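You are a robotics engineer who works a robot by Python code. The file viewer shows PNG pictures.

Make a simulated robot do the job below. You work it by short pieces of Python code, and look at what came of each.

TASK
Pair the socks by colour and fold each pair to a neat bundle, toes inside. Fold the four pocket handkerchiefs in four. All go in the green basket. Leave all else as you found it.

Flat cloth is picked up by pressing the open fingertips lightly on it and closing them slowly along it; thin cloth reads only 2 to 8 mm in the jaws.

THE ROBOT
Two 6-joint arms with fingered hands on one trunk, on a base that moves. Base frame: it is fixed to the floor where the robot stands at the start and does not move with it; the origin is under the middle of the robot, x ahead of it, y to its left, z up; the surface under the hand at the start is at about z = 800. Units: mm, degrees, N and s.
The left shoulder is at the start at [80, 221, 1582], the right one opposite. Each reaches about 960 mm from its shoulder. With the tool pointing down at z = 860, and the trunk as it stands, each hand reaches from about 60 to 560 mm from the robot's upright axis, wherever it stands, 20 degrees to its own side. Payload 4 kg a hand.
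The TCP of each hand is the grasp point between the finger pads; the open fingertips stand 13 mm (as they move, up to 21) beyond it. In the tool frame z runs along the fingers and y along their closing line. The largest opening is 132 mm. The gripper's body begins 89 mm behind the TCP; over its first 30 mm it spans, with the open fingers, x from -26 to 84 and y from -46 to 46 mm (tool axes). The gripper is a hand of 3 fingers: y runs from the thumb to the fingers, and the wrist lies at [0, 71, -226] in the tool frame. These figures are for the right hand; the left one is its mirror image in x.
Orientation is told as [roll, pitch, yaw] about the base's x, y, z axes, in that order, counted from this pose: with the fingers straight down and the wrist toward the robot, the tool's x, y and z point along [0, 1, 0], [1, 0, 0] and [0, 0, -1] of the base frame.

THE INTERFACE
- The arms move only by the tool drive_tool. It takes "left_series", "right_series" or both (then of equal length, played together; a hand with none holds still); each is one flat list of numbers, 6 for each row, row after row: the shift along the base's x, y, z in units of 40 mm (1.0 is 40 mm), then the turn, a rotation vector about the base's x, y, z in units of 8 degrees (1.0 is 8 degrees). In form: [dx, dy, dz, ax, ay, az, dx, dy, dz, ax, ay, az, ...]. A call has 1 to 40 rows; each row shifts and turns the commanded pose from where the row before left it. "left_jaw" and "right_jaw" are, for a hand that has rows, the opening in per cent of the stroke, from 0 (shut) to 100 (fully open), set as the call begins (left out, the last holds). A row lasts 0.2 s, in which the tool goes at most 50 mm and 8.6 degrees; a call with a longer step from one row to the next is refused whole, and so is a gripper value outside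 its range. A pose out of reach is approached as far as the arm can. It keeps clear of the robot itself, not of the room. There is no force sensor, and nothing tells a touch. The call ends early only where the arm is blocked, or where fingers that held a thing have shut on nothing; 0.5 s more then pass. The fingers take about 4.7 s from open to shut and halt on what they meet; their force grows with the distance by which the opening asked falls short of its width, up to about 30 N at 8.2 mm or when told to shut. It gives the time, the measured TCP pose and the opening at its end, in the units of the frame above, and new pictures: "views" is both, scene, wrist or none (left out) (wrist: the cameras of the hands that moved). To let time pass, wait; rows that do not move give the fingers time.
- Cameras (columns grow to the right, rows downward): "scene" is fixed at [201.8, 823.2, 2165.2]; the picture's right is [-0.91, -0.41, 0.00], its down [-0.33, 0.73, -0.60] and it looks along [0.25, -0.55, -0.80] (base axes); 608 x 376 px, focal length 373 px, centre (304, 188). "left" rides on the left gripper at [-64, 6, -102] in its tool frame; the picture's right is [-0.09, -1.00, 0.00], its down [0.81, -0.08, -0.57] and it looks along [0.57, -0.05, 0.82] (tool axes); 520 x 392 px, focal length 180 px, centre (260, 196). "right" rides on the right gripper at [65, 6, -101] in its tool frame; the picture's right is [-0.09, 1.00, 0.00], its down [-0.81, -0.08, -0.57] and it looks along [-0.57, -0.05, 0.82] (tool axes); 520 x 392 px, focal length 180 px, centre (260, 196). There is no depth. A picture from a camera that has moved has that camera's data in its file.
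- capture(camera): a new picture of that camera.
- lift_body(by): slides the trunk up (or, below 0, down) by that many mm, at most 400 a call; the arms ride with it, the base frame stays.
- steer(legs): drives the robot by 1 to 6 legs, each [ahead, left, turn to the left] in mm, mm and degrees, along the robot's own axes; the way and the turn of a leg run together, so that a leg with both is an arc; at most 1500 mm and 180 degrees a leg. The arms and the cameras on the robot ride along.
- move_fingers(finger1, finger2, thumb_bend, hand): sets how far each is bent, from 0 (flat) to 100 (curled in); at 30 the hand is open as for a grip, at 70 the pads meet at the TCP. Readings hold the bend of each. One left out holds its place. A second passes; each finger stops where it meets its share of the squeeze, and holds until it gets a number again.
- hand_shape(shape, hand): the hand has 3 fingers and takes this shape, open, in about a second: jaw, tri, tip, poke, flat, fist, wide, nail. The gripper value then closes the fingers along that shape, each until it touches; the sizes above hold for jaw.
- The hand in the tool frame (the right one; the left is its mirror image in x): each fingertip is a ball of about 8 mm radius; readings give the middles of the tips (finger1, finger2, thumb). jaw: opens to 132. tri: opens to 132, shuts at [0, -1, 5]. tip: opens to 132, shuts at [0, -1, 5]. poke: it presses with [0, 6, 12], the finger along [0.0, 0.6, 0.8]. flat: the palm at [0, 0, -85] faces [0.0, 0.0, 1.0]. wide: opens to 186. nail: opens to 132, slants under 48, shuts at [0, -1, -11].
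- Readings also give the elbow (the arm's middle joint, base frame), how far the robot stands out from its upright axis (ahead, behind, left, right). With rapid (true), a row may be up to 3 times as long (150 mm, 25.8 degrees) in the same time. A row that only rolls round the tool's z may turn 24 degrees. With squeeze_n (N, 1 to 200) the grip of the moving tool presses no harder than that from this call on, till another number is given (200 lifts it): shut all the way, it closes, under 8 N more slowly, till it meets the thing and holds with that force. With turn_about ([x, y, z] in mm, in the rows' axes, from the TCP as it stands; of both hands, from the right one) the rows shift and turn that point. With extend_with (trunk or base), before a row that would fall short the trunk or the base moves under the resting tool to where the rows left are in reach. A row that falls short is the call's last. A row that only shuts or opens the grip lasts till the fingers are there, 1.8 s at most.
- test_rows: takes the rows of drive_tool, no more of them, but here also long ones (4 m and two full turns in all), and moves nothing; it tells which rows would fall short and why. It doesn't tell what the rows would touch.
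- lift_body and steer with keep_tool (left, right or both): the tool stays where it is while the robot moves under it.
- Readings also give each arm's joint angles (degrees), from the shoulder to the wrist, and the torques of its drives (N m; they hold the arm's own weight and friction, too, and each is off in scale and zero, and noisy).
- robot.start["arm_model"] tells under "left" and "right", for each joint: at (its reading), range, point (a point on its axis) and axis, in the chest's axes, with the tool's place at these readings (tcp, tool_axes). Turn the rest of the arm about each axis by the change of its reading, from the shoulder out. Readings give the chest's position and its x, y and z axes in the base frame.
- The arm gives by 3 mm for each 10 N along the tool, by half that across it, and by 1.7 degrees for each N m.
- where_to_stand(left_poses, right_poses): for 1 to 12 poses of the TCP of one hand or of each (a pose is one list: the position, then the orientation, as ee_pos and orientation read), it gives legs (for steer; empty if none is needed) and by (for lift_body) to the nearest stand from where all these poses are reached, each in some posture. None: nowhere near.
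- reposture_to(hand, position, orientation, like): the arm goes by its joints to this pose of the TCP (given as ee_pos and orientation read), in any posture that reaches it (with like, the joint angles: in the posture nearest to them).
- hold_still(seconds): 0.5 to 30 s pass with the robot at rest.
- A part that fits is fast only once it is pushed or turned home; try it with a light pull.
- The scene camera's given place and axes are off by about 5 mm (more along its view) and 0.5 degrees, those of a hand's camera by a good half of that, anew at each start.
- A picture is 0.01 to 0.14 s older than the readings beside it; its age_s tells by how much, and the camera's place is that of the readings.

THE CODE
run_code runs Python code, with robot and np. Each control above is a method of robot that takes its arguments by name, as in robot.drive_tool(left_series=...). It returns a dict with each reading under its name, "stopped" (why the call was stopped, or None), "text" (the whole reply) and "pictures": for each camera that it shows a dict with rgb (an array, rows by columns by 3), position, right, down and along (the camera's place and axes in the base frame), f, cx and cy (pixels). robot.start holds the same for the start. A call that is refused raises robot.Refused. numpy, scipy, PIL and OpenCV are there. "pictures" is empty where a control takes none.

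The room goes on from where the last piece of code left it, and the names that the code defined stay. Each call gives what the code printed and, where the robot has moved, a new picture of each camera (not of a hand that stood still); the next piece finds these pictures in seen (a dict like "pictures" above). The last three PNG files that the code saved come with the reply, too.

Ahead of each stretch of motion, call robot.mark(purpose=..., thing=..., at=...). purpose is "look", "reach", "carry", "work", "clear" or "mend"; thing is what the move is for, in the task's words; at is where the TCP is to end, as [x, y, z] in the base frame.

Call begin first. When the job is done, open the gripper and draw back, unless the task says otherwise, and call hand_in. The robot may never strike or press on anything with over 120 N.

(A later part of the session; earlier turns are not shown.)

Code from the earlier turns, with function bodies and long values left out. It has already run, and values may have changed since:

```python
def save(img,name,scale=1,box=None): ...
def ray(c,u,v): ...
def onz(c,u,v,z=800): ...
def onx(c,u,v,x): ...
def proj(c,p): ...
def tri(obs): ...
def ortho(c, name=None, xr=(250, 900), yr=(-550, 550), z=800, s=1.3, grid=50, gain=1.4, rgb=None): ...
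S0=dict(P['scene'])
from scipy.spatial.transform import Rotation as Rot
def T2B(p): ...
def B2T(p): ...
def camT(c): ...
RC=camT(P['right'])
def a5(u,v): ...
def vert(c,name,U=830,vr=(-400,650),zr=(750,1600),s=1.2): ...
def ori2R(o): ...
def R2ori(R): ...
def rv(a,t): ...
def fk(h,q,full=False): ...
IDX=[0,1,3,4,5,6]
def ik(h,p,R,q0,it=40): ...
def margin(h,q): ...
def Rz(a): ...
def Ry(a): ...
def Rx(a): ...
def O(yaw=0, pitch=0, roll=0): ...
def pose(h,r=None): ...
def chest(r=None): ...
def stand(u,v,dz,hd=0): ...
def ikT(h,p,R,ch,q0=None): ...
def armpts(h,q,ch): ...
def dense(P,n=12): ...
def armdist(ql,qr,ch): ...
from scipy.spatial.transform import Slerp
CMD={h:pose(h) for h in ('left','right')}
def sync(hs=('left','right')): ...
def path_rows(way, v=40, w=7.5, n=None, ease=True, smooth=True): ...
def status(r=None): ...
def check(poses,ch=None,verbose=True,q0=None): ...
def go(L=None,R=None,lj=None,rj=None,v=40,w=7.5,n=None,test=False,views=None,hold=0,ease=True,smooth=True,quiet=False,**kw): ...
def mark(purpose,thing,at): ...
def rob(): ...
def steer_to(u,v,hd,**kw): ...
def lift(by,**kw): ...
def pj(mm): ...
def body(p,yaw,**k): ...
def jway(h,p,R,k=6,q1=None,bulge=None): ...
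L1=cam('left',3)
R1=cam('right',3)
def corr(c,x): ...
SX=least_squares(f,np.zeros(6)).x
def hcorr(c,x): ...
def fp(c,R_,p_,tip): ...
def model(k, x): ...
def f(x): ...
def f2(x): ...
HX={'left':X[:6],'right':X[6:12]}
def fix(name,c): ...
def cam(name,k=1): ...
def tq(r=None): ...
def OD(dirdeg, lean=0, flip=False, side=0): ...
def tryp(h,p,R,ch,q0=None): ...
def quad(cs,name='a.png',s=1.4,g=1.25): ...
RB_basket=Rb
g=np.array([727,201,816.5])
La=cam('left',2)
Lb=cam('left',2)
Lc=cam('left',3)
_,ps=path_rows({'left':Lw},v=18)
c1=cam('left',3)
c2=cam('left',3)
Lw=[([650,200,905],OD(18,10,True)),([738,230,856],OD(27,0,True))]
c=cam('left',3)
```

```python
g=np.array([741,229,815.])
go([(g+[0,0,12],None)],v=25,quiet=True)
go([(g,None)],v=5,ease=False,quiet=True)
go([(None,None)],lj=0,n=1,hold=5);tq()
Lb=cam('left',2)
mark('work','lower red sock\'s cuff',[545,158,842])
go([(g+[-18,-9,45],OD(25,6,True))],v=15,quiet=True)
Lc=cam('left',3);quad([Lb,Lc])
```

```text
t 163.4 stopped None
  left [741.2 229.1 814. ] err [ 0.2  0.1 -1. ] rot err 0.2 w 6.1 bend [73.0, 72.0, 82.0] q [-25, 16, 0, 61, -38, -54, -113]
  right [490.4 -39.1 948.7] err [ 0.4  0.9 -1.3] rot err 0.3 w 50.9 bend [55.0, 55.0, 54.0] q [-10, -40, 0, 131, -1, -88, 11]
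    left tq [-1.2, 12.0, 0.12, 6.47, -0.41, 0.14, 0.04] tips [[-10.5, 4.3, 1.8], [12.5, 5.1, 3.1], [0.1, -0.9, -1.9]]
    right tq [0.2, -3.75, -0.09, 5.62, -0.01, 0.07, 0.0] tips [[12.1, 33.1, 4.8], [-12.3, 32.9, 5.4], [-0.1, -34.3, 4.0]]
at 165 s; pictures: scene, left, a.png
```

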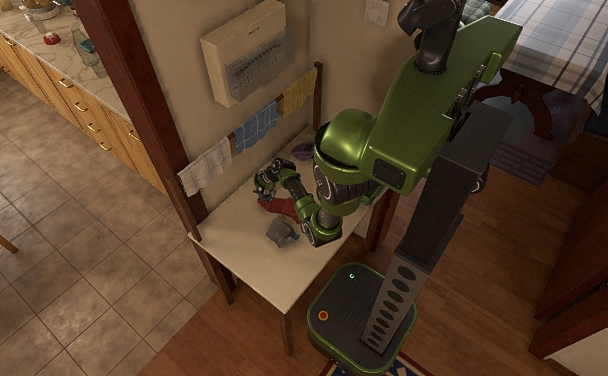

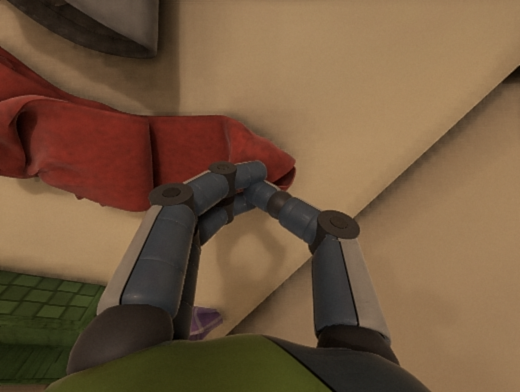

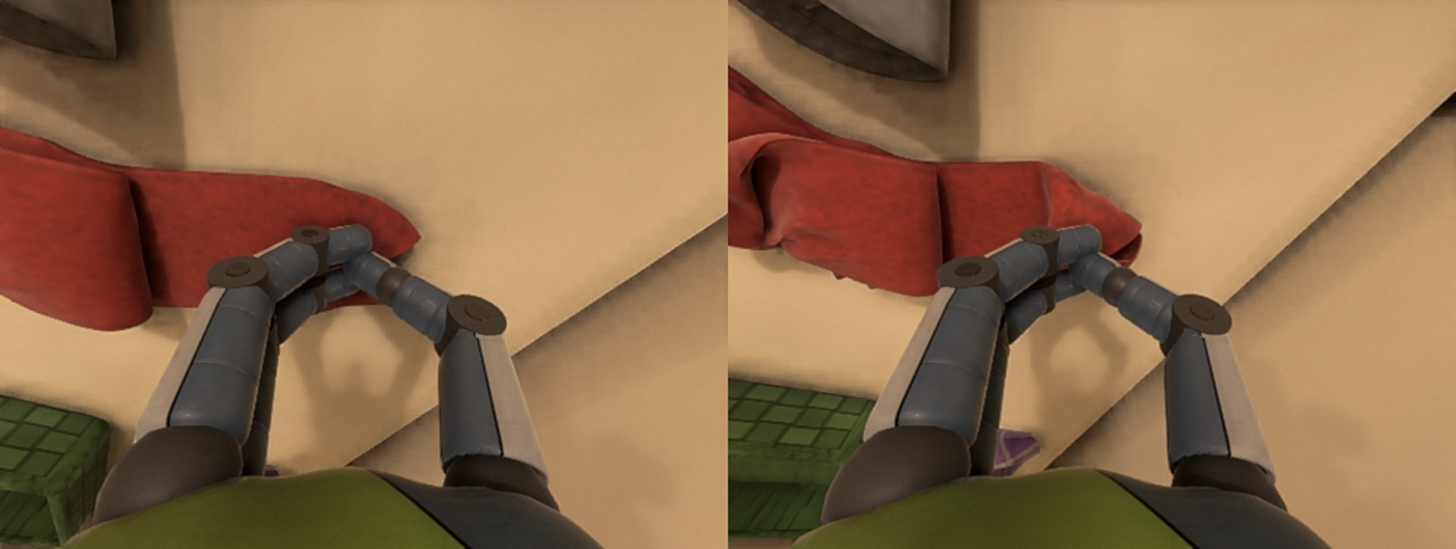

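```python
Lw=[([685,198,892],OD(21,14,True)),([640,176,903],OD(15,24,True)),([590,163,882],OD(8,33,True)),([542,157,842],OD(3,42,True))]
_,ps=path_rows({'left':Lw},v=18);check(ps)
go(Lw,v=18)
c=cam('left',4)
save(np.clip(c['rgb']*1.4,0,255).astype(np.uint8),'a.png',3,(80,30,440,330))
ortho(c,'b.png',xr=(470,750),yr=(40,300),z=825,s=3,gain=1.3,grid=20)
```

```text
check rows 14 err {'left': np.float64(0.0)} margin {'left': 35} armdist 162 {'left': [-72, -11, 0, 78, -89, -72, -68]}
t 168.6 stopped None
  left [542.2 157.2 840.9] err [ 0.2  0.2 -1.1] rot err 0.2 w 1.1 bend [74.0, 72.0, 79.0] q [-72, -13, 0, 78, -90, -72, -66]
  right [490.6 -38.9 948.7] err [ 0.6  1.1 -1.3] rot err 0.3 w 50.9 bend [55.0, 55.0, 54.0] q [-10, -40, 0, 131, -1, -88, 11]
at 169 s; pictures: scene, left, a.png, b.png
```

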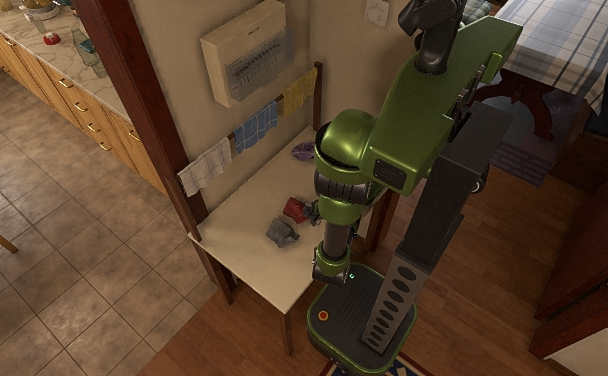

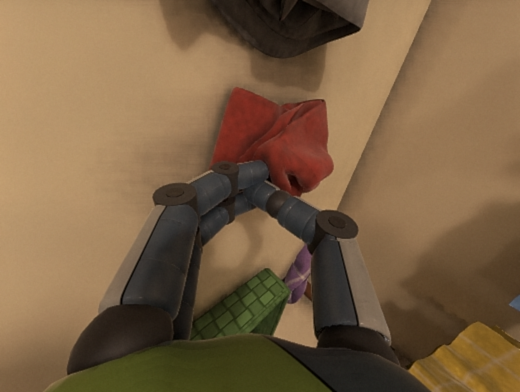

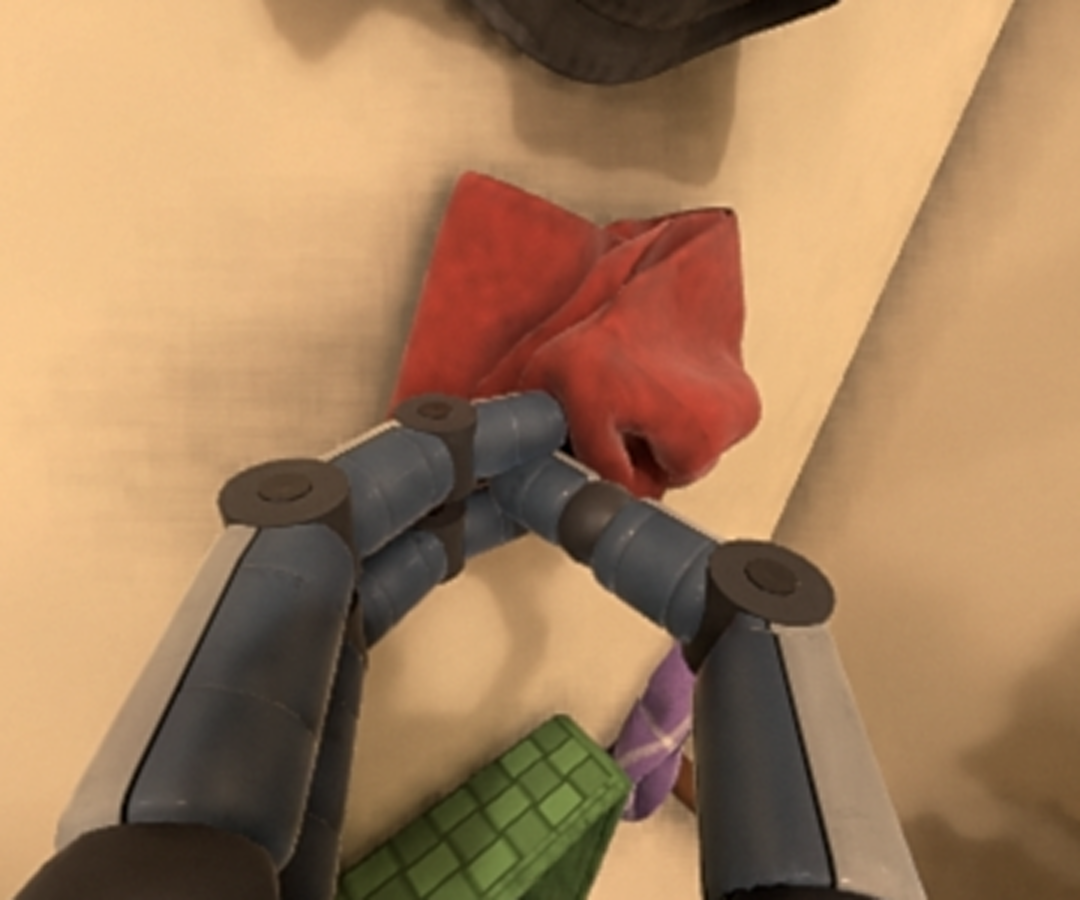

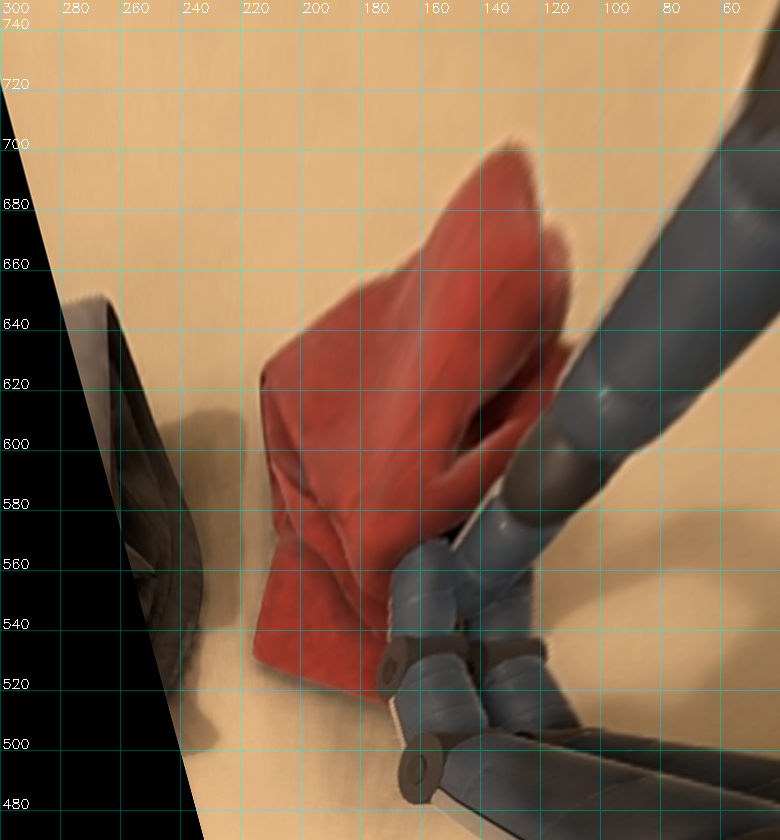

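```python
go([([532,159,835],None)],v=10,quiet=True)
mark('clear','red bundle',[600,300,950])
go([([530,159,836],None)],lj=pj(22),n=1,hold=4,quiet=True)
c1=cam('left',3)
go([([510,160,856],None),([545,185,915],OD(8,24,True))],v=20,quiet=True)
c2=cam('left',3);quad([c1,c2],s=1.5,g=1.5)
ortho(c2,'b.png',xr=(460,740),yr=(40,380),z=820,s=3,gain=1.3,grid=20)
save(np.clip(cam('scene',10)['rgb']*1.8,0,255).astype(np.uint8),'c.png',12,(250,180,335,260))
```

```text
at 173 s; pictures: scene, left, a.png, b.png, c.png
```

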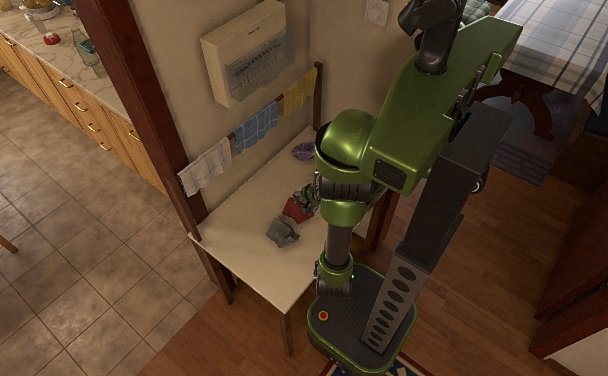

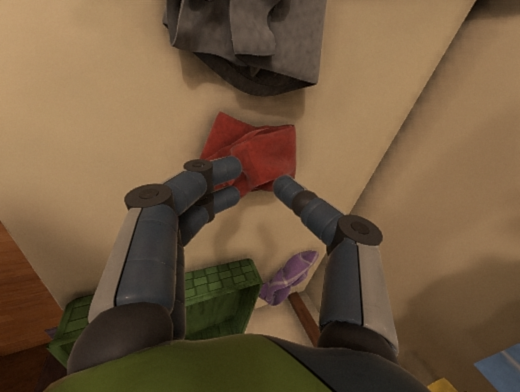

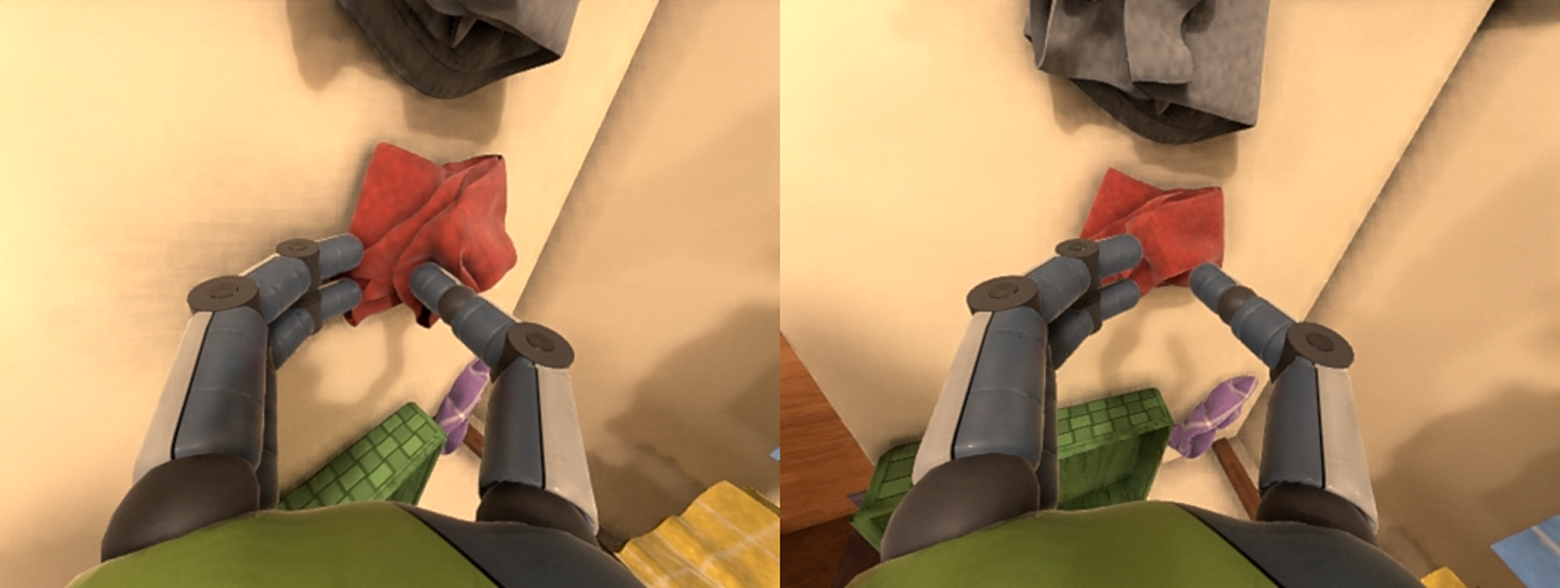

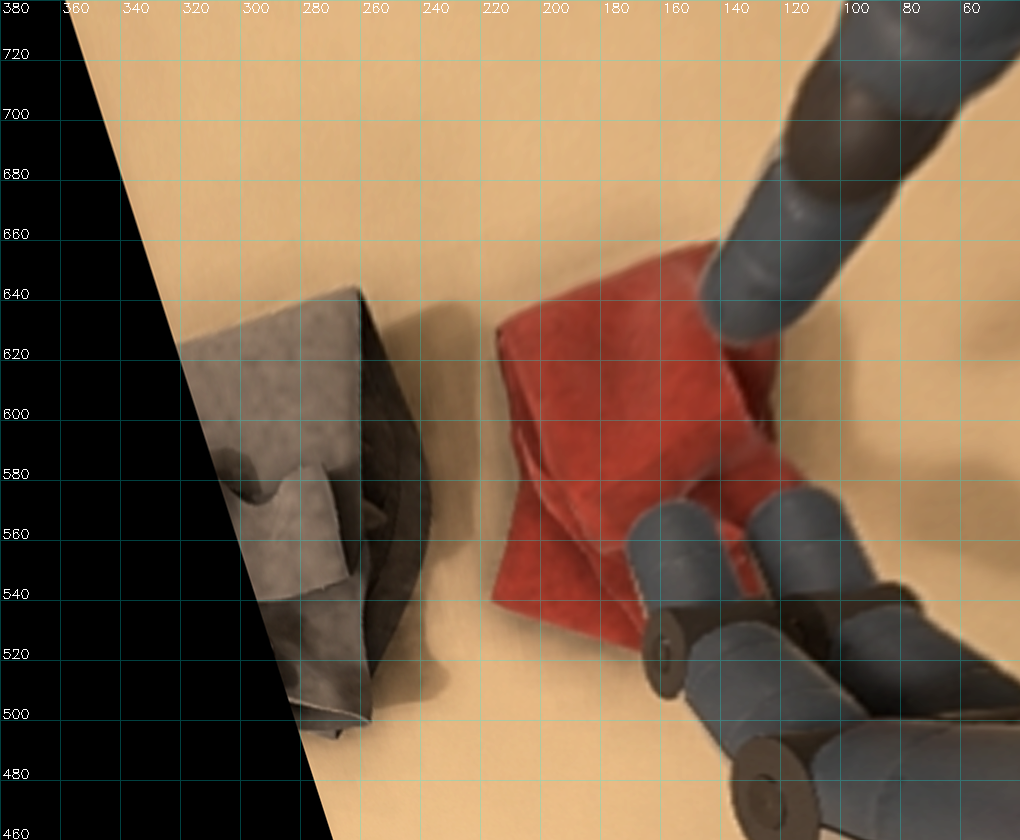

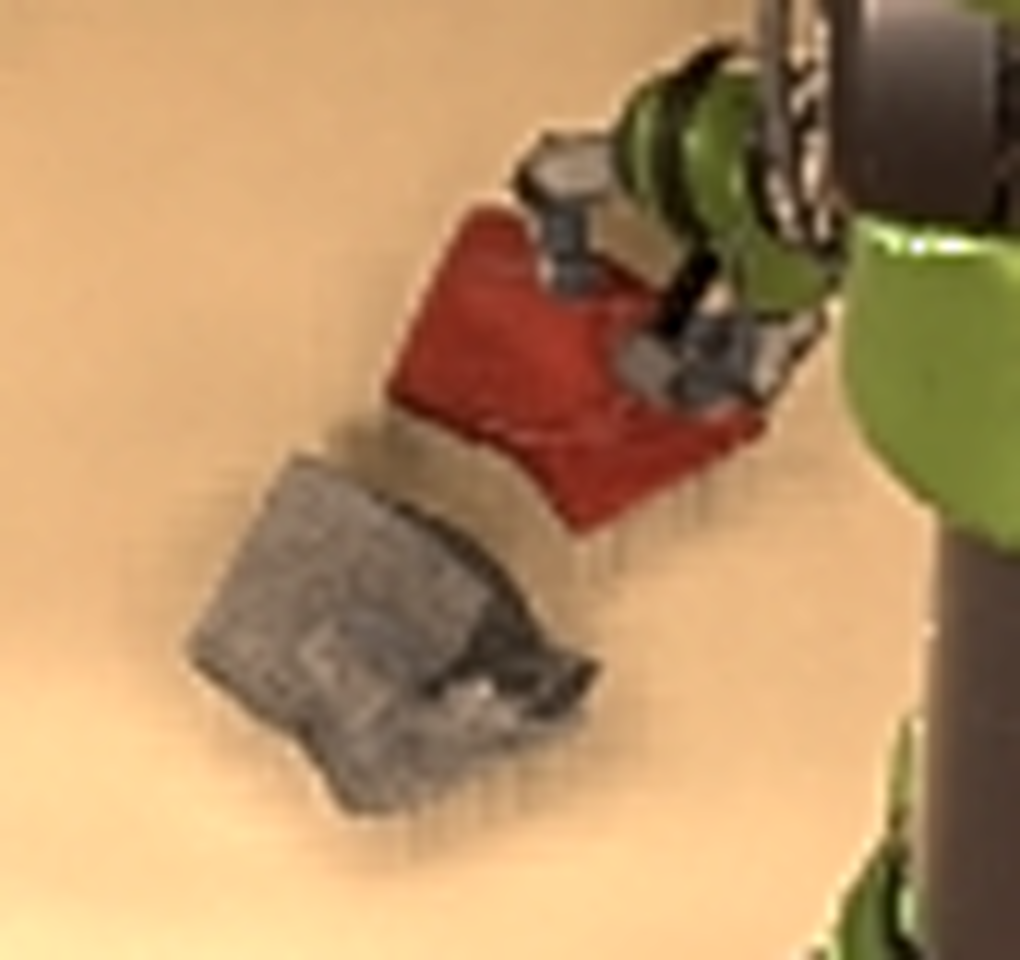

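```python
RCc=hcorr(RC,HX['right']);L1c=hcorr(L1,HX['left']);R1c=hcorr(R1,HX['right']);S0c=corr(camT(S0),SX)
save(np.clip(RB_basket['rgb']*1.8,0,255).astype(np.uint8),'a.png',3,(0,90,400,380))
print('far-left',tri([(RCc,600/2.5,68/2.5),(L1c,1000/2.5,443/2.5),(S0c,*a5(800,597))]))
print('far-right',tri([(RCc,580/2.5,535/2.5),(L1c,1103/2.5,583/2.5),(S0c,*a5(945,450))]))
print('near-right',tri([(RCc,148/2.5,492/2.5),(R1c,1290/2.5,135/2.5),(S0c,*a5(1188,577))]))
print('near-left',tri([(R1c,828/2.5,243/2.5),(L1c,733/2.5,612/2.5),(S0c,*a5(1050,745))]))
ortho(RCc,'b.png',xr=(320,680),yr=(-340,0),z=862,s=2.6,gain=1.6,grid=20)
ortho(S0c,'c.png',xr=(320,680),yr=(-340,0),z=862,s=2.6,gain=1.8,grid=20)
```

```text
far-left (array([631.82993428, -54.0883226 , 856.59755323]), [np.float64(2.07255474642023), np.float64(2.1355988677803746), np.float64(3.0161655939009706)])
far-right (array([ 636.32056401, -299.50802353,  845.37490182]), [np.float64(1.7434595148762309), np.float64(2.0672323236528314), np.float64(2.3546131491402056)])
near-right (array([ 363.15868537, -293.35309761,  856.32648497]), [np.float64(0.6309320635901767), np.float64(2.012674275127993), np.float64(2.014959333779572)])
near-left (array([363.52447141, -52.68351995, 857.6970559 ]), [np.float64(2.2921945100129366), np.float64(1.9159047258940427), np.float64(2.0097313002135206)])
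at 173 s; pictures: a.png, b.png, c.png
```

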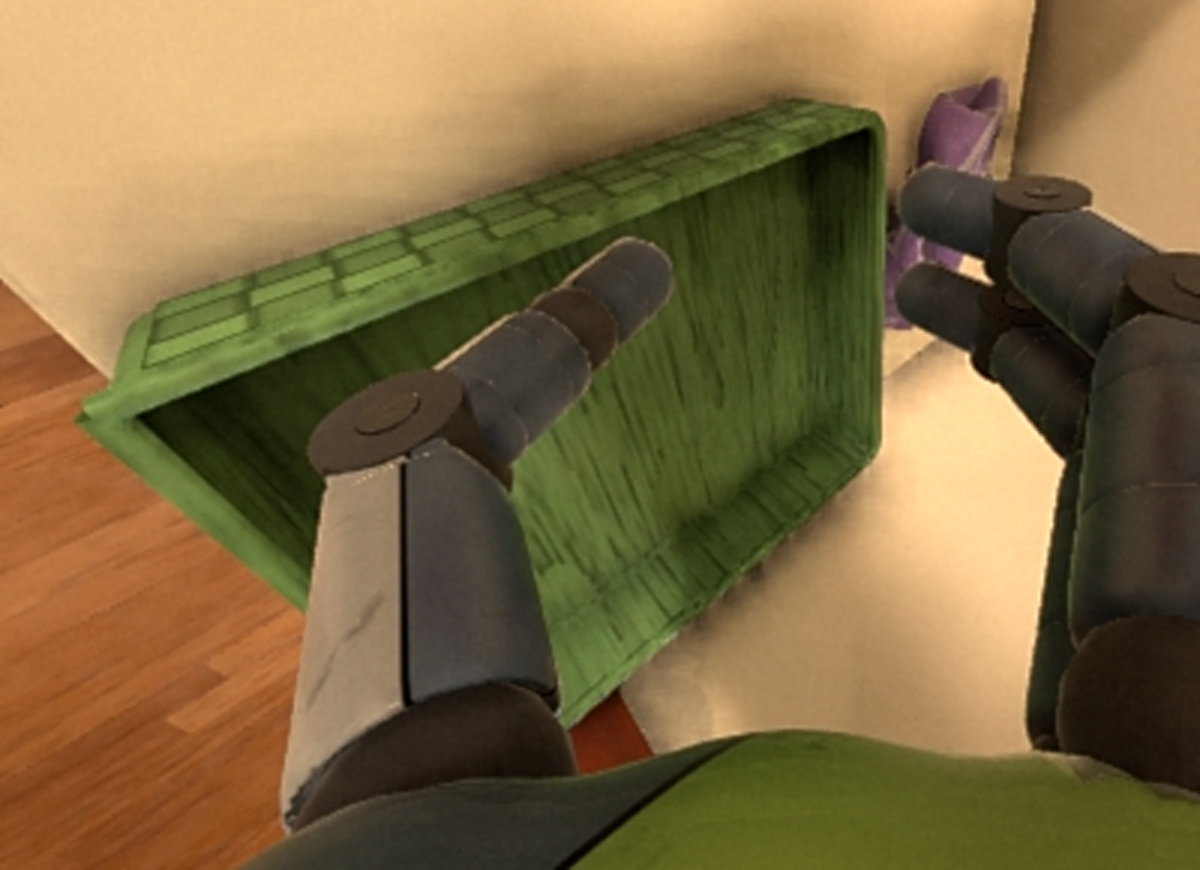

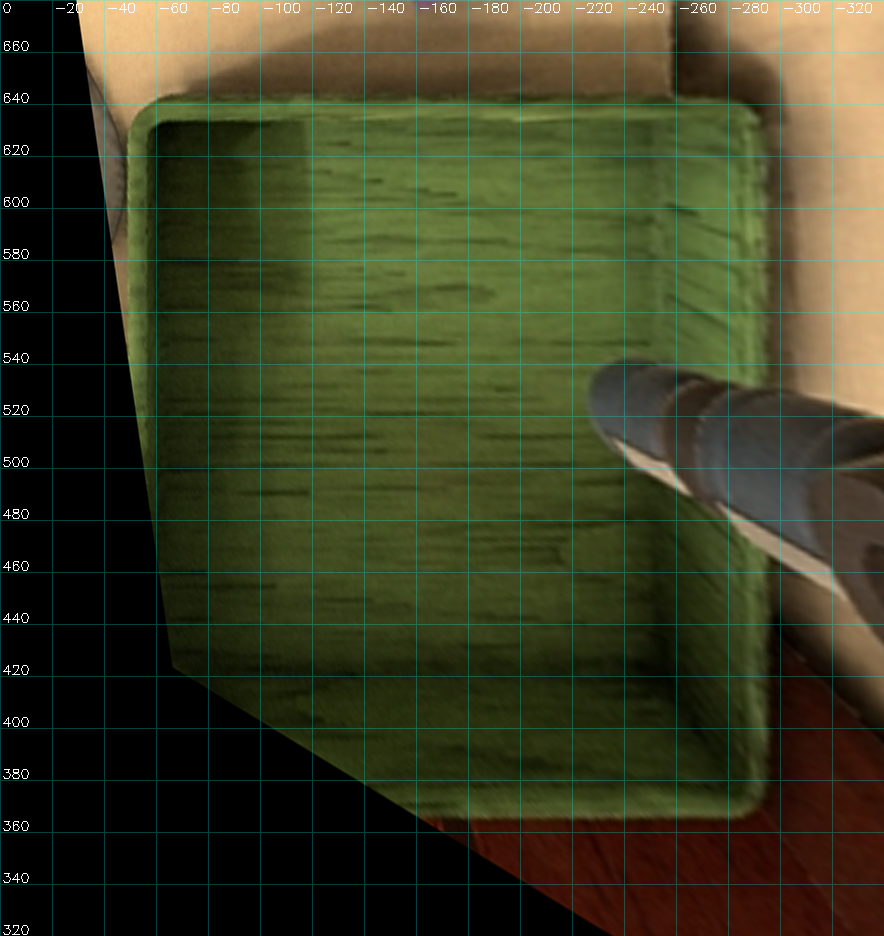

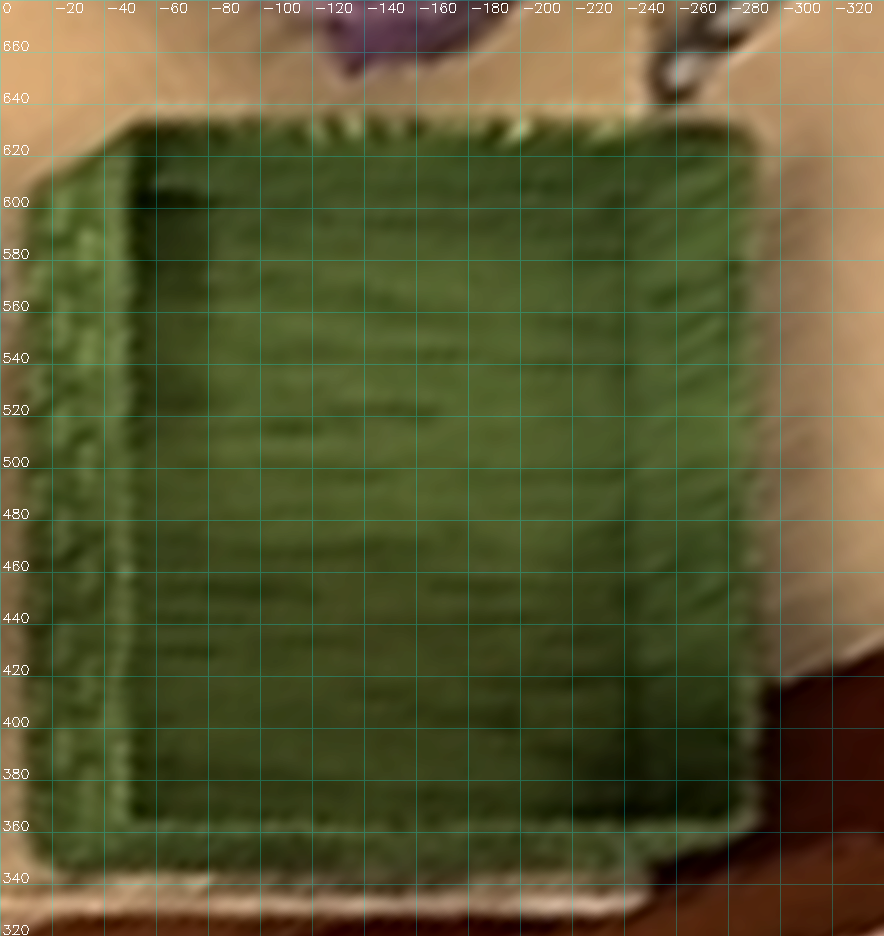

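```python
def simpath(h,pts,ch,q0=None,n=8,show=True):
    q=q0;out=[];E=0;M=999;mx=0
    if q is None: q,_=ikT(h,*pts[0],ch)
    out.append(q.copy());al=[]
    for (p0,Ra),(p1,Rb) in zip(pts[:-1],pts[1:]):
        sl=Slerp([0,1],Rot.from_matrix([Ra,Rb]))
        for s in np.linspace(0,1,n+1)[1:]:
            q2,e=ikT(h,np.array(p0)+(np.array(p1)-np.array(p0))*s,sl(s).as_matrix(),ch,q)
            mx=max(mx,np.abs(q2-q).max());q=q2;E=max(E,e);M=min(M,margin(h,q));al.append(q.copy())
        out.append(q.copy())
    if show: print('   ',h,'err',round(E),'marg',round(M),'maxstep',round(mx),[x[IDX].round().astype(int).tolist() for x in out])
    return al
def hk(v,hd,u0=470,vl=None):
    vl=v if vl is None else vl
    return [([818,v,1060],OD(hd,125)),([700,v,1075],OD(hd,95)),([u0,vl,1075],OD(hd,55)),([u0+120,vl,940],OD(hd,45)),([u0,vl,822],OD(hd,40))]
for st,vc,vl in [((175,164,-170,0),368,300),((80,350,-170,0),368,350),((80,300,-170,0),368,300),((80,164,-170,0),100,200),((175,164,-170,0),100,200),((80,200,-170,0),100,200)]:
    ch=stand(*st);print(st,vc)
    for sg in (1,-1):
        al=[]
        for h,dv in (('left',100),('right',-100)):
            pts=hk(vc+dv,0,vl=vl+dv)
            q,_=ikT(h,*pts[-1],ch,[0,0,0,90,0,-70,0] if sg>0 else [0,0,0,90,150*(1 if h=='left' else 1),70,-150])
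            al.append(simpath(h,pts[::-1],ch,q))
        print('    d',round(min(armdist(a,b,ch) for a,b in zip(*al))))
        break
```

```text
(175, 164, -170, 0) 368
    left err 218 marg 0 maxstep 22 [[0, -40, 127, -1, -87, 0], [0, -21, 135, -1, -109, 0], [-2, -56, 147, -1, -101, 2], [17, -22, 132, 16, -57, -20], [11, -5, 94, 70, -12, -71]]
    right err 94 marg 0 maxstep 9 [[-62, -17, 113, 0, -95, 62], [-46, -5, 120, -3, -112, 45], [-73, -7, 146, -19, -115, 59], [-55, 1, 110, -43, -76, 52], [-42, 13, 72, -88, -42, 92]]
    d 184
(80, 350, -170, 0) 368
    left err 47 marg 0 maxstep 25 [[-31, -19, 114, -1, -96, 31], [-23, -2, 117, -3, -111, 22], [-39, -12, 147, -12, -115, 31], [-21, -5, 117, -20, -60, 22], [-15, 12, 74, -87, -15, 87]]
    right err 32 marg 0 maxstep 25 [[-25, -21, 115, 1, -94, 25], [-18, -3, 119, -1, -110, 18], [-31, -16, 147, -8, -115, 26], [-21, -5, 116, -20, -60, 24], [-16, 12, 73, -89, -16, 91]]
    d 168
(80, 300, -170, 0) 368
    left err 47 marg 0 maxstep 35 [[-31, -19, 114, -1, -96, 31], [-23, -2, 117, -3, -111, 22], [-39, -12, 147, -12, -115, 31], [-12, -8, 119, -12, -58, 13], [-9, 10, 76, -81, -9, 81]]
    right err 32 marg 0 maxstep 19 [[-25, -21, 115, 1, -94, 25], [-18, -3, 119, -1, -110, 18], [-31, -16, 147, -8, -115, 26], [-29, -2, 113, -26, -62, 31], [-22, 15, 69, -91, -22, 94]]
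    d 168
(80, 164, -170, 0) 100
    left err 36 marg 0 maxstep 17 [[-24, -21, 116, -1, -95, 24], [-17, -3, 119, -2, -111, 16], [-31, -16, 147, -10, -115, 25], [-33, 0, 111, -30, -64, 34], [-25, 17, 67, -92, -25, 94]]
    right err 41 marg 0 maxstep 47 [[-32, -18, 113, 1, -95, 33], [-23, -2, 117, -1, -110, 23], [-39, -12, 147, -11, -115, 32], [-7, -8, 119, -7, -56, 9], [-6, 10, 76, -81, -6, 82]]
    d 167
(175, 164, -170, 0) 100
    left err 103 marg 0 maxstep 12 [[-38, -34, 124, 0, -90, 38], [-24, -17, 132, -3, -110, 23], [-54, -34, 147, -14, -115, 46], [-43, -11, 122, -37, -70, 42], [-30, 3, 85, -84, -30, 85]]
    right err 71 marg 0 maxstep 29 [[-48, -30, 121, 1, -91, 48], [-31, -15, 129, -2, -110, 31], [-62, -25, 147, -15, -115, 52], [-11, -24, 132, -10, -54, 13], [-7, -5, 93, -66, -8, 67]]
    d 156
(80, 200, -170, 0) 100
    left err 47 marg 0 maxstep 16 [[-31, -19, 114, -1, -96, 31], [-23, -2, 117, -3, -111, 22], [-39, -12, 147, -12, -115, 31], [-37, 3, 107, -33, -66, 38], [-28, 20, 62, -94, -28, 97]]
    right err 32 marg 0 maxstep 32 [[-25, -21, 115, 1, -94, 25], [-18, -3, 119, -1, -110, 18], [-31, -16, 147, -8, -115, 26], [-1, -9, 120, 0, -56, 1], [-1, 9, 76, -37, -1, 38]]
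    d 168
at 173 s; pictures: none, as the robot has not moved
```

```python
Lw=jway('left',[640,500,1000],OD(5,70),k=8,q1=[10,-10,0,110,0,-70,0],bulge=[8,0,0,6,0,0,0])
print([a[0].round().tolist() for a in Lw])
p0,Ra=CMD['right'];sl=Slerp([0,1],Rot.from_matrix([Ra,OD(-18,20)]))
ss=[0,0.03,0.1,0.25,0.45,0.68,0.88,1]
Rw=[(p0+(np.array([525,162,885])-p0)*s,sl(s).as_matrix()) for s in ss]
ps=go(Lw,Rw,test=True,w=8)
```

```text
[[571.0, 229.0, 920.0], [598.0, 264.0, 934.0], [622.0, 302.0, 952.0], [640.0, 343.0, 971.0], [650.0, 384.0, 986.0], [653.0, 424.0, 995.0], [650.0, 463.0, 1000.0], [640.0, 500.0, 1000.0]]
check rows 24 err {'left': np.float64(0.2), 'right': np.float64(0.3)} margin {'left': 26, 'right': 11} armdist 212 {'left': [23, -25, 0, 120, 10, -66, -21], 'right': [-39, -8, 0, 102, 18, -104, 61]}
left hand would fall short: row 21, 22, 23, 24 (row 21: the arm would meet the robot's body; short by 15.0 mm and 8.0 degrees; the last pose is in reach with the trunk moved by 50.0 mm; with extend_with the robot looks for a place from which the rows are in reach)
left fingertips at the last pose, as now bent (base frame): [[750.0, 321.0, 1015.0], [753.0, 345.0, 1015.0], [737.0, 335.0, 978.0]]
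right fingertips at the last pose, as now bent (base frame): [[583.0, 27.0, 891.0], [570.0, 7.0, 891.0], [523.0, 50.0, 869.0]]
at 173 s; pictures: scene
```

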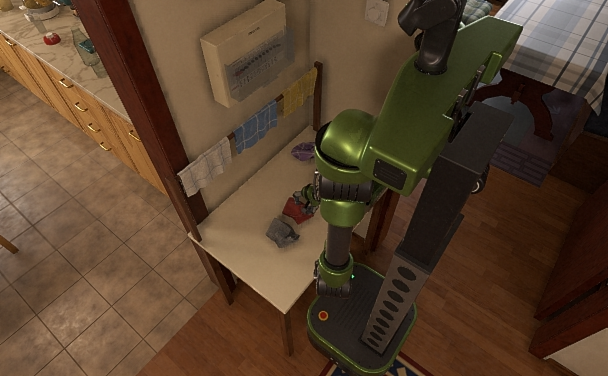

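```python
def safe_go(L=None,R=None,**kw):
    way={}
    if L is not None: way['left']=L
    if R is not None: way['right']=R
    rows,poses=path_rows(way,kw.get('v',40),kw.get('w',7.5),kw.get('n'),kw.get('ease',True),kw.get('smooth',True))
    t=robot.test_rows(**{h+'_series':rows[h][:40].ravel().tolist() for h in rows})['text']
    if 'fall short' in t:
        check(poses);print('NOT MOVED\n',t);raise RuntimeError('short')
    return go(L,R,**kw)
Lw=jway('left',[705,480,990],OD(3,70),k=8,q1=[10,-10,0,110,0,-70,0],bulge=[8,0,0,6,0,0,0])
mark('reach','red bundle',[535,159,825])
safe_go(Lw,Rw,w=8,rj=pj(54),lj=pj(50))
c=cam('right',3);cl=cam('left',2)
save(np.clip(c['rgb']*1.6,0,255).astype(np.uint8),'a.png',3,(80,0,480,300))
ortho(c,'b.png',xr=(460,700),yr=(40,320),z=815,s=3.2,gain=1.5,grid=20)
```

```text
t 178.9 stopped None
  left [705.4 480.4 988.6] err [ 0.4  0.4 -1.4] rot err 0.3 w 50.2 bend [55.0, 55.0, 55.0] q [18, -16, 0, 111, 10, -66, -18]
  right [524.9 163.9 884. ] err [-0.1  1.9 -1. ] rot err 0.1 w 54.3 bend [54.0, 54.0, 53.0] q [-42, -7, 0, 101, 17, -103, 64]
at 179 s; pictures: scene, right, left, a.png, b.png
```

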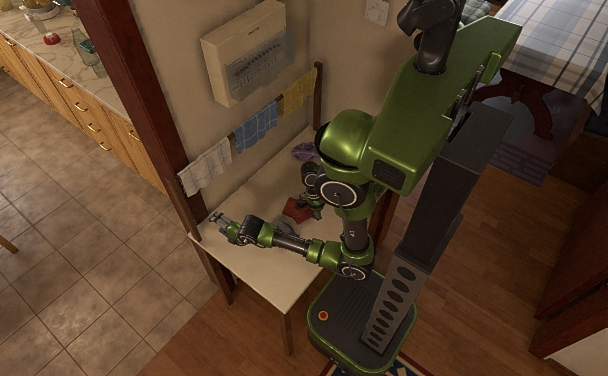

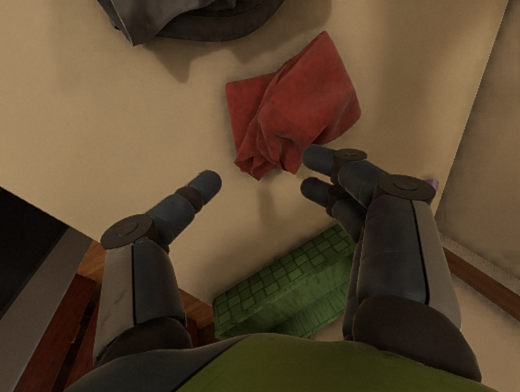

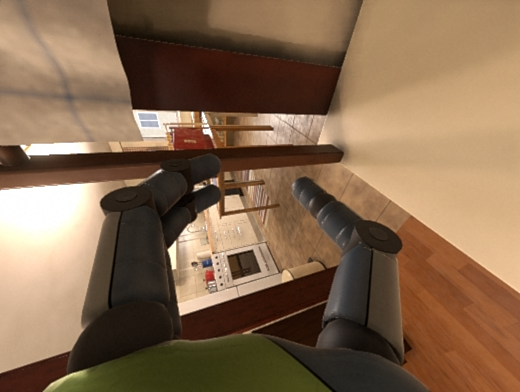

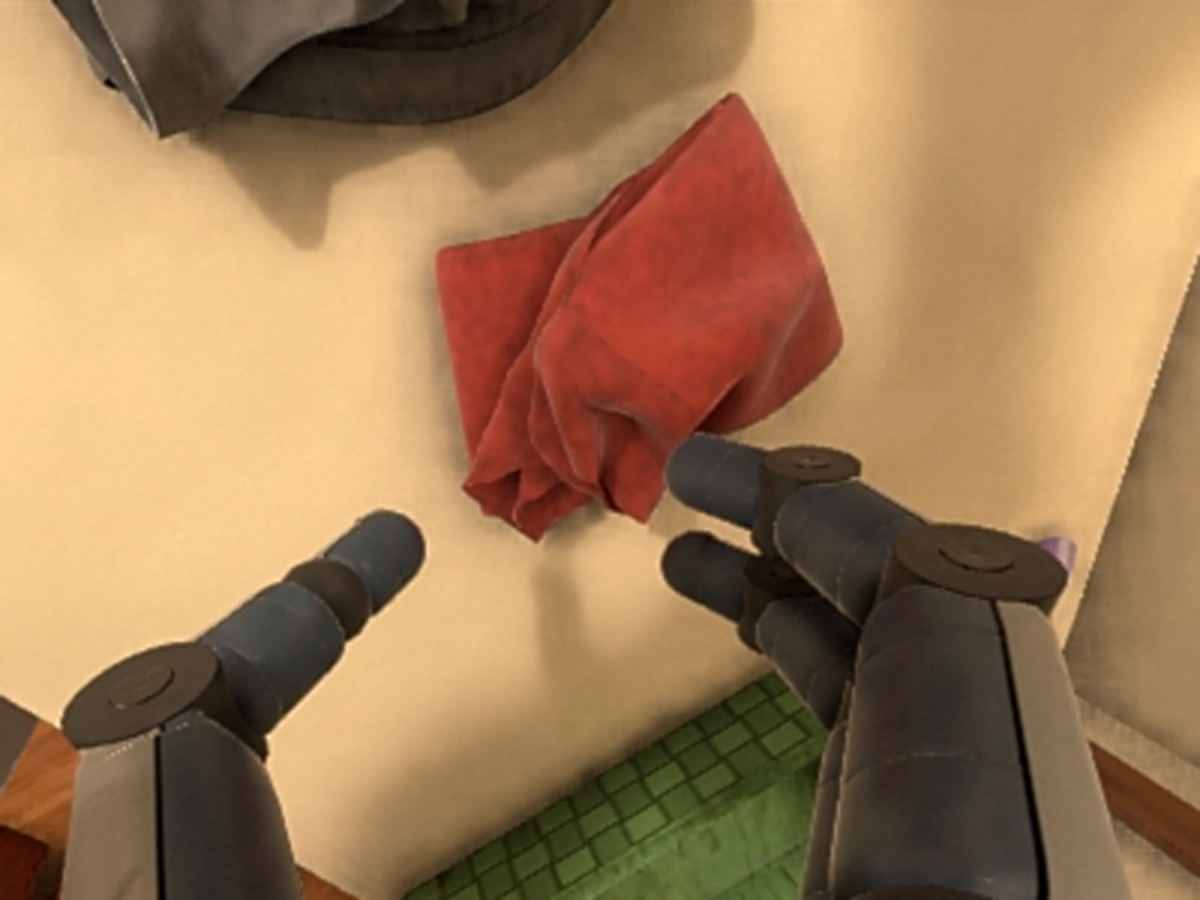

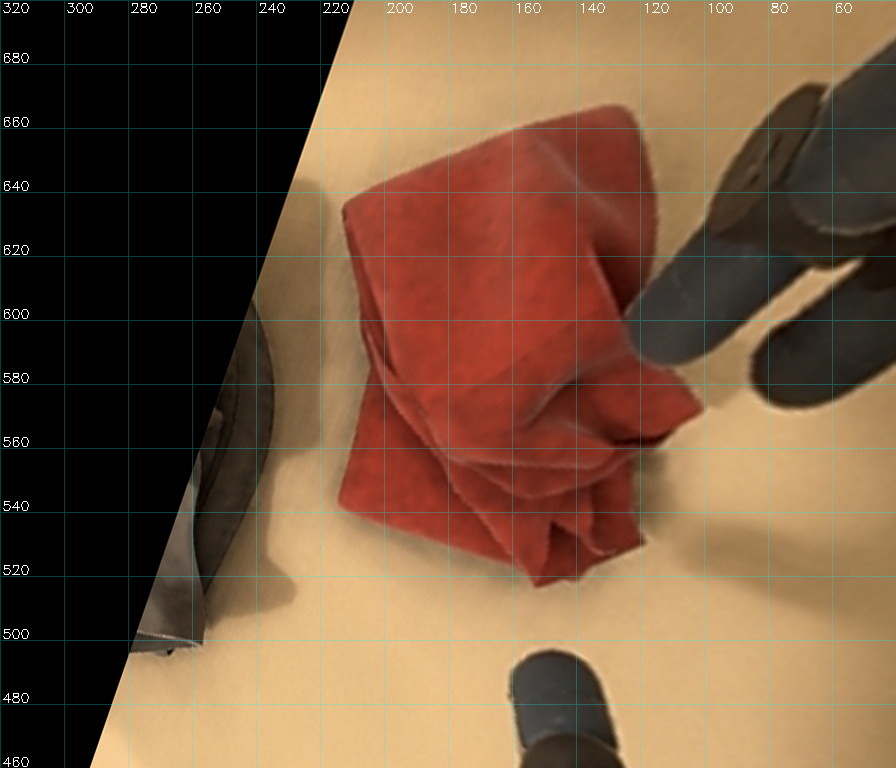

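```python
g=np.array([541,159,825.])
safe_go(R=[(g+[-8,1,25],OD(-13,20))],v=25,quiet=True,rj=pj(52))
go(R=[(g,None)],v=7,ease=False);tq()
c1=cam('right',2)
go(R=[(None,None)],rj=0,n=1,hold=10);tq()
c2=cam('right',2)
mark('carry','red bundle',[520,-118,830])
go(R=[(g+[10,0,50],OD(-13,25))],v=12,quiet=True)
c3=cam('right',2);quad([c1,c2,c3,c3],g=1.5)
save(np.clip(cam('scene',10)['rgb']*1.8,0,255).astype(np.uint8),'c.png',12,(250,170,335,250))
```

```text
t 181.2 stopped None
  left [705.1 480.4 988.7] err [ 0.1  0.4 -1.3] rot err 0.3 w 50.2 bend [55.0, 55.0, 55.0] q [18, -16, 0, 111, 10, -66, -18]
  right [540.3 160.5 825.8] err [-0.7  1.5  0.8] rot err 0.4 w 52.4 bend [54.0, 54.0, 54.0] q [-39, -4, 0, 88, 16, -96, 54]
    left tq [-1.44, 3.49, 0.15, 7.59, 0.17, 0.67, 0.08] tips [[-11.8, 33.3, 5.2], [12.3, 32.9, 4.8], [0.2, -33.3, 4.1]]
    right tq [0.87, 6.52, -0.01, 4.23, 0.0, 0.08, -0.13] tips [[12.0, 33.6, 5.3], [-12.1, 34.5, 5.1], [-0.3, -34.4, 4.3]]
t 186.9 stopped None
  left [705.5 480.4 988.5] err [ 0.5  0.4 -1.5] rot err 0.3 w 50.2 bend [55.0, 55.0, 55.0] q [18, -16, 0, 111, 10, -66, -18]
  right [540.7 160.2 824.8] err [-0.3  1.2 -0.2] rot err 0.2 w 3.0 bend [67.0, 68.0, 69.0] q [-39, -4, 0, 88, 16, -96, 54]
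    left tq [-1.5, 3.35, 0.1, 7.86, 0.14, 0.56, 0.1] tips [[-11.8, 33.3, 5.2], [12.3, 32.9, 4.8], [0.2, -33.3, 4.1]]
    right tq [-0.02, 5.69, -0.02, 4.46, 0.37, -0.25, -0.03] tips [[12.5, 12.9, 5.7], [-12.2, 11.2, 6.1], [-0.5, -9.7, 3.9]]
at 194 s; pictures: scene, right, a.png, c.png
```

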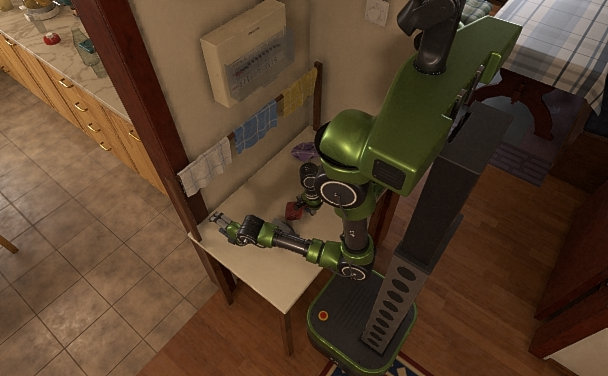

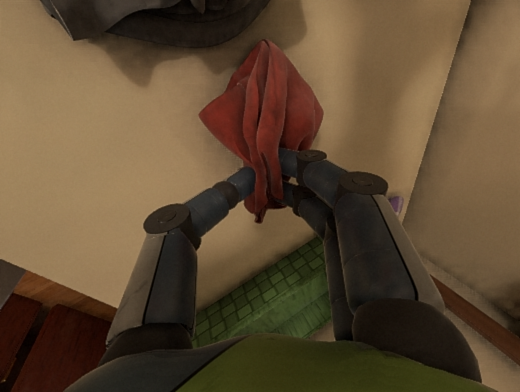

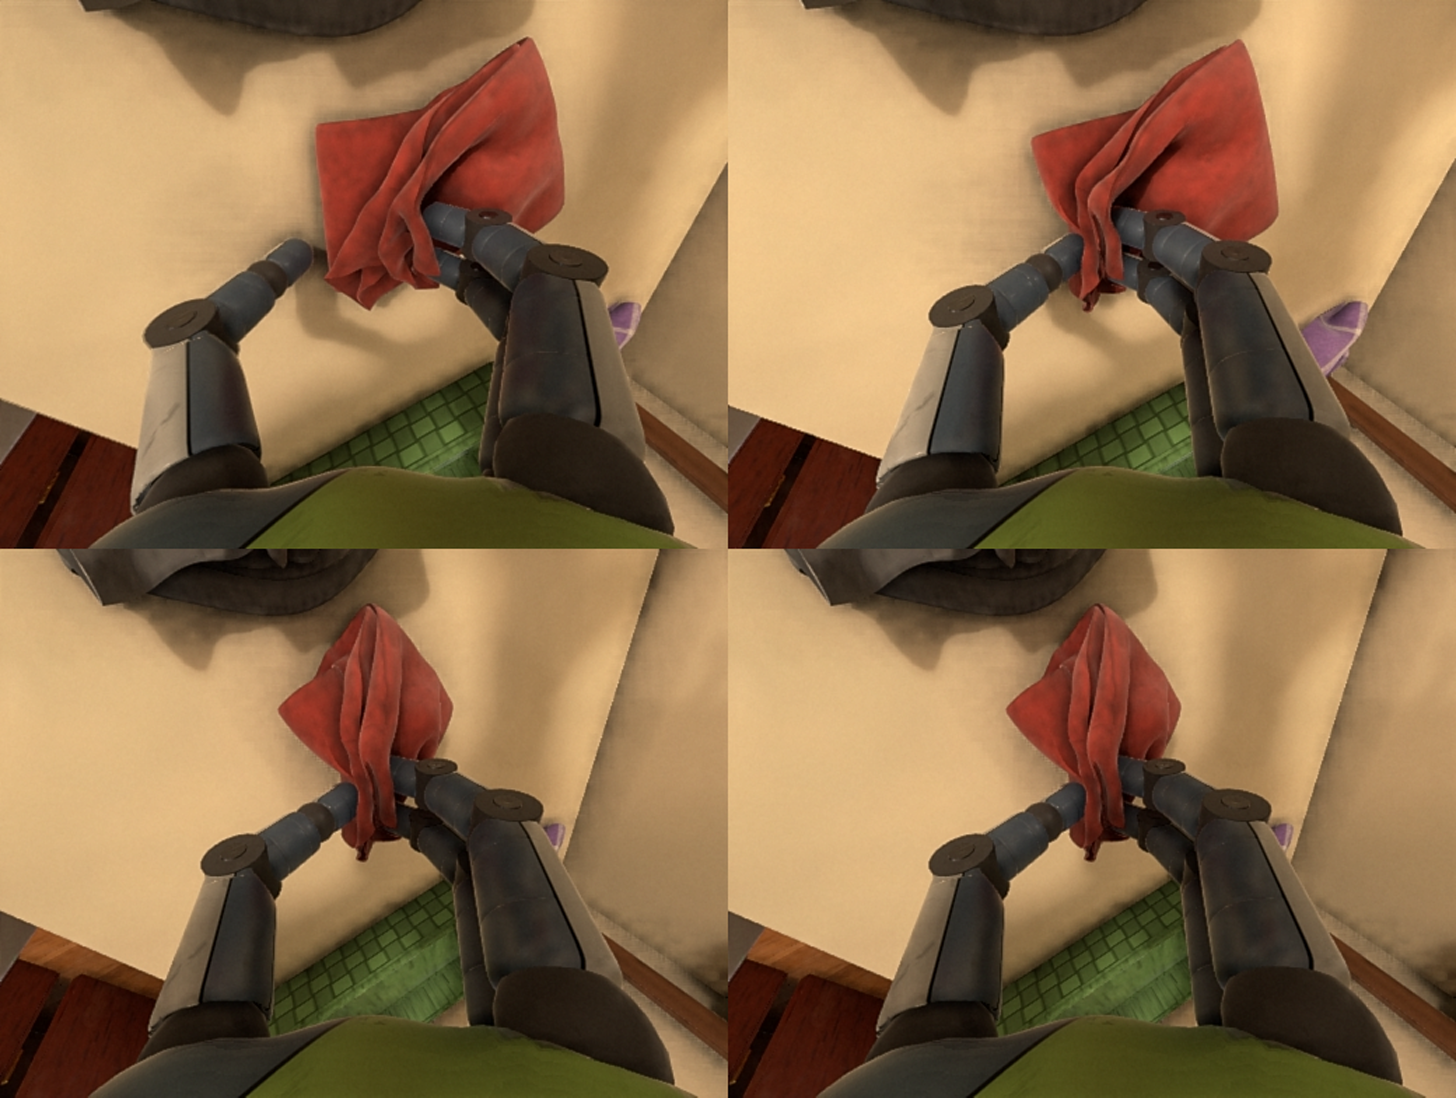

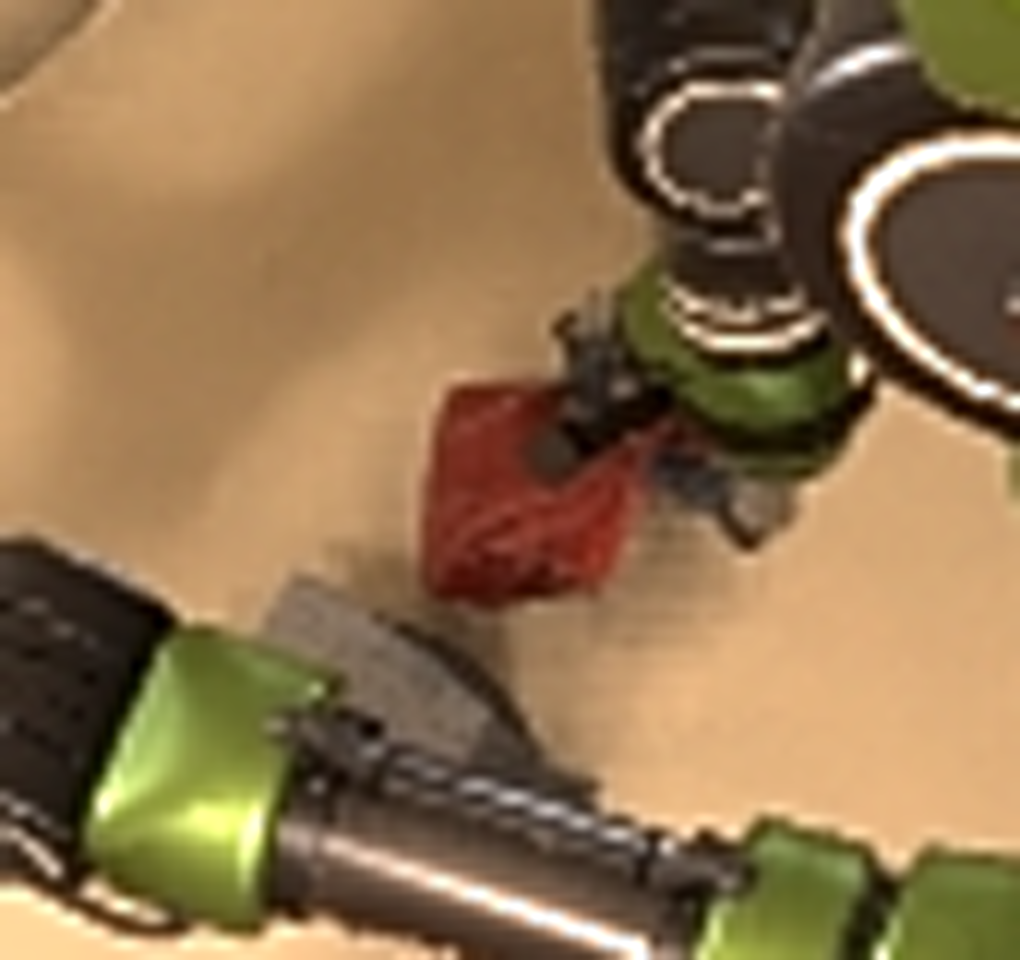

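```python
mark('carry','red bundle',[526,-236,832])
Rw=[([565,145,945],OD(-13,33)),([575,60,988],OD(-12,42)),([585,-120,990],OD(-11,42)),([598,-225,965],OD(-10,40)),([598,-236,935],OD(-10,37))]
safe_go(R=Rw,v=28)
c1=cam('right',2)
save(np.clip(c1['rgb']*1.8,0,255).astype(np.uint8),'a.png',2.5)
```

```text
t 198.1 stopped None
  left [705.5 480.4 988.5] err [ 0.5  0.4 -1.5] rot err 0.3 w 50.2 bend [55.0, 55.0, 55.0] q [18, -16, 0, 111, 10, -66, -18]
  right [ 598.2 -235.1  934.2] err [ 0.2  0.9 -0.8] rot err 0.3 w 4.2 bend [67.0, 67.0, 69.0] q [34, -13, 0, 113, -1, -102, -22]
at 198 s; pictures: scene, right, a.png
```

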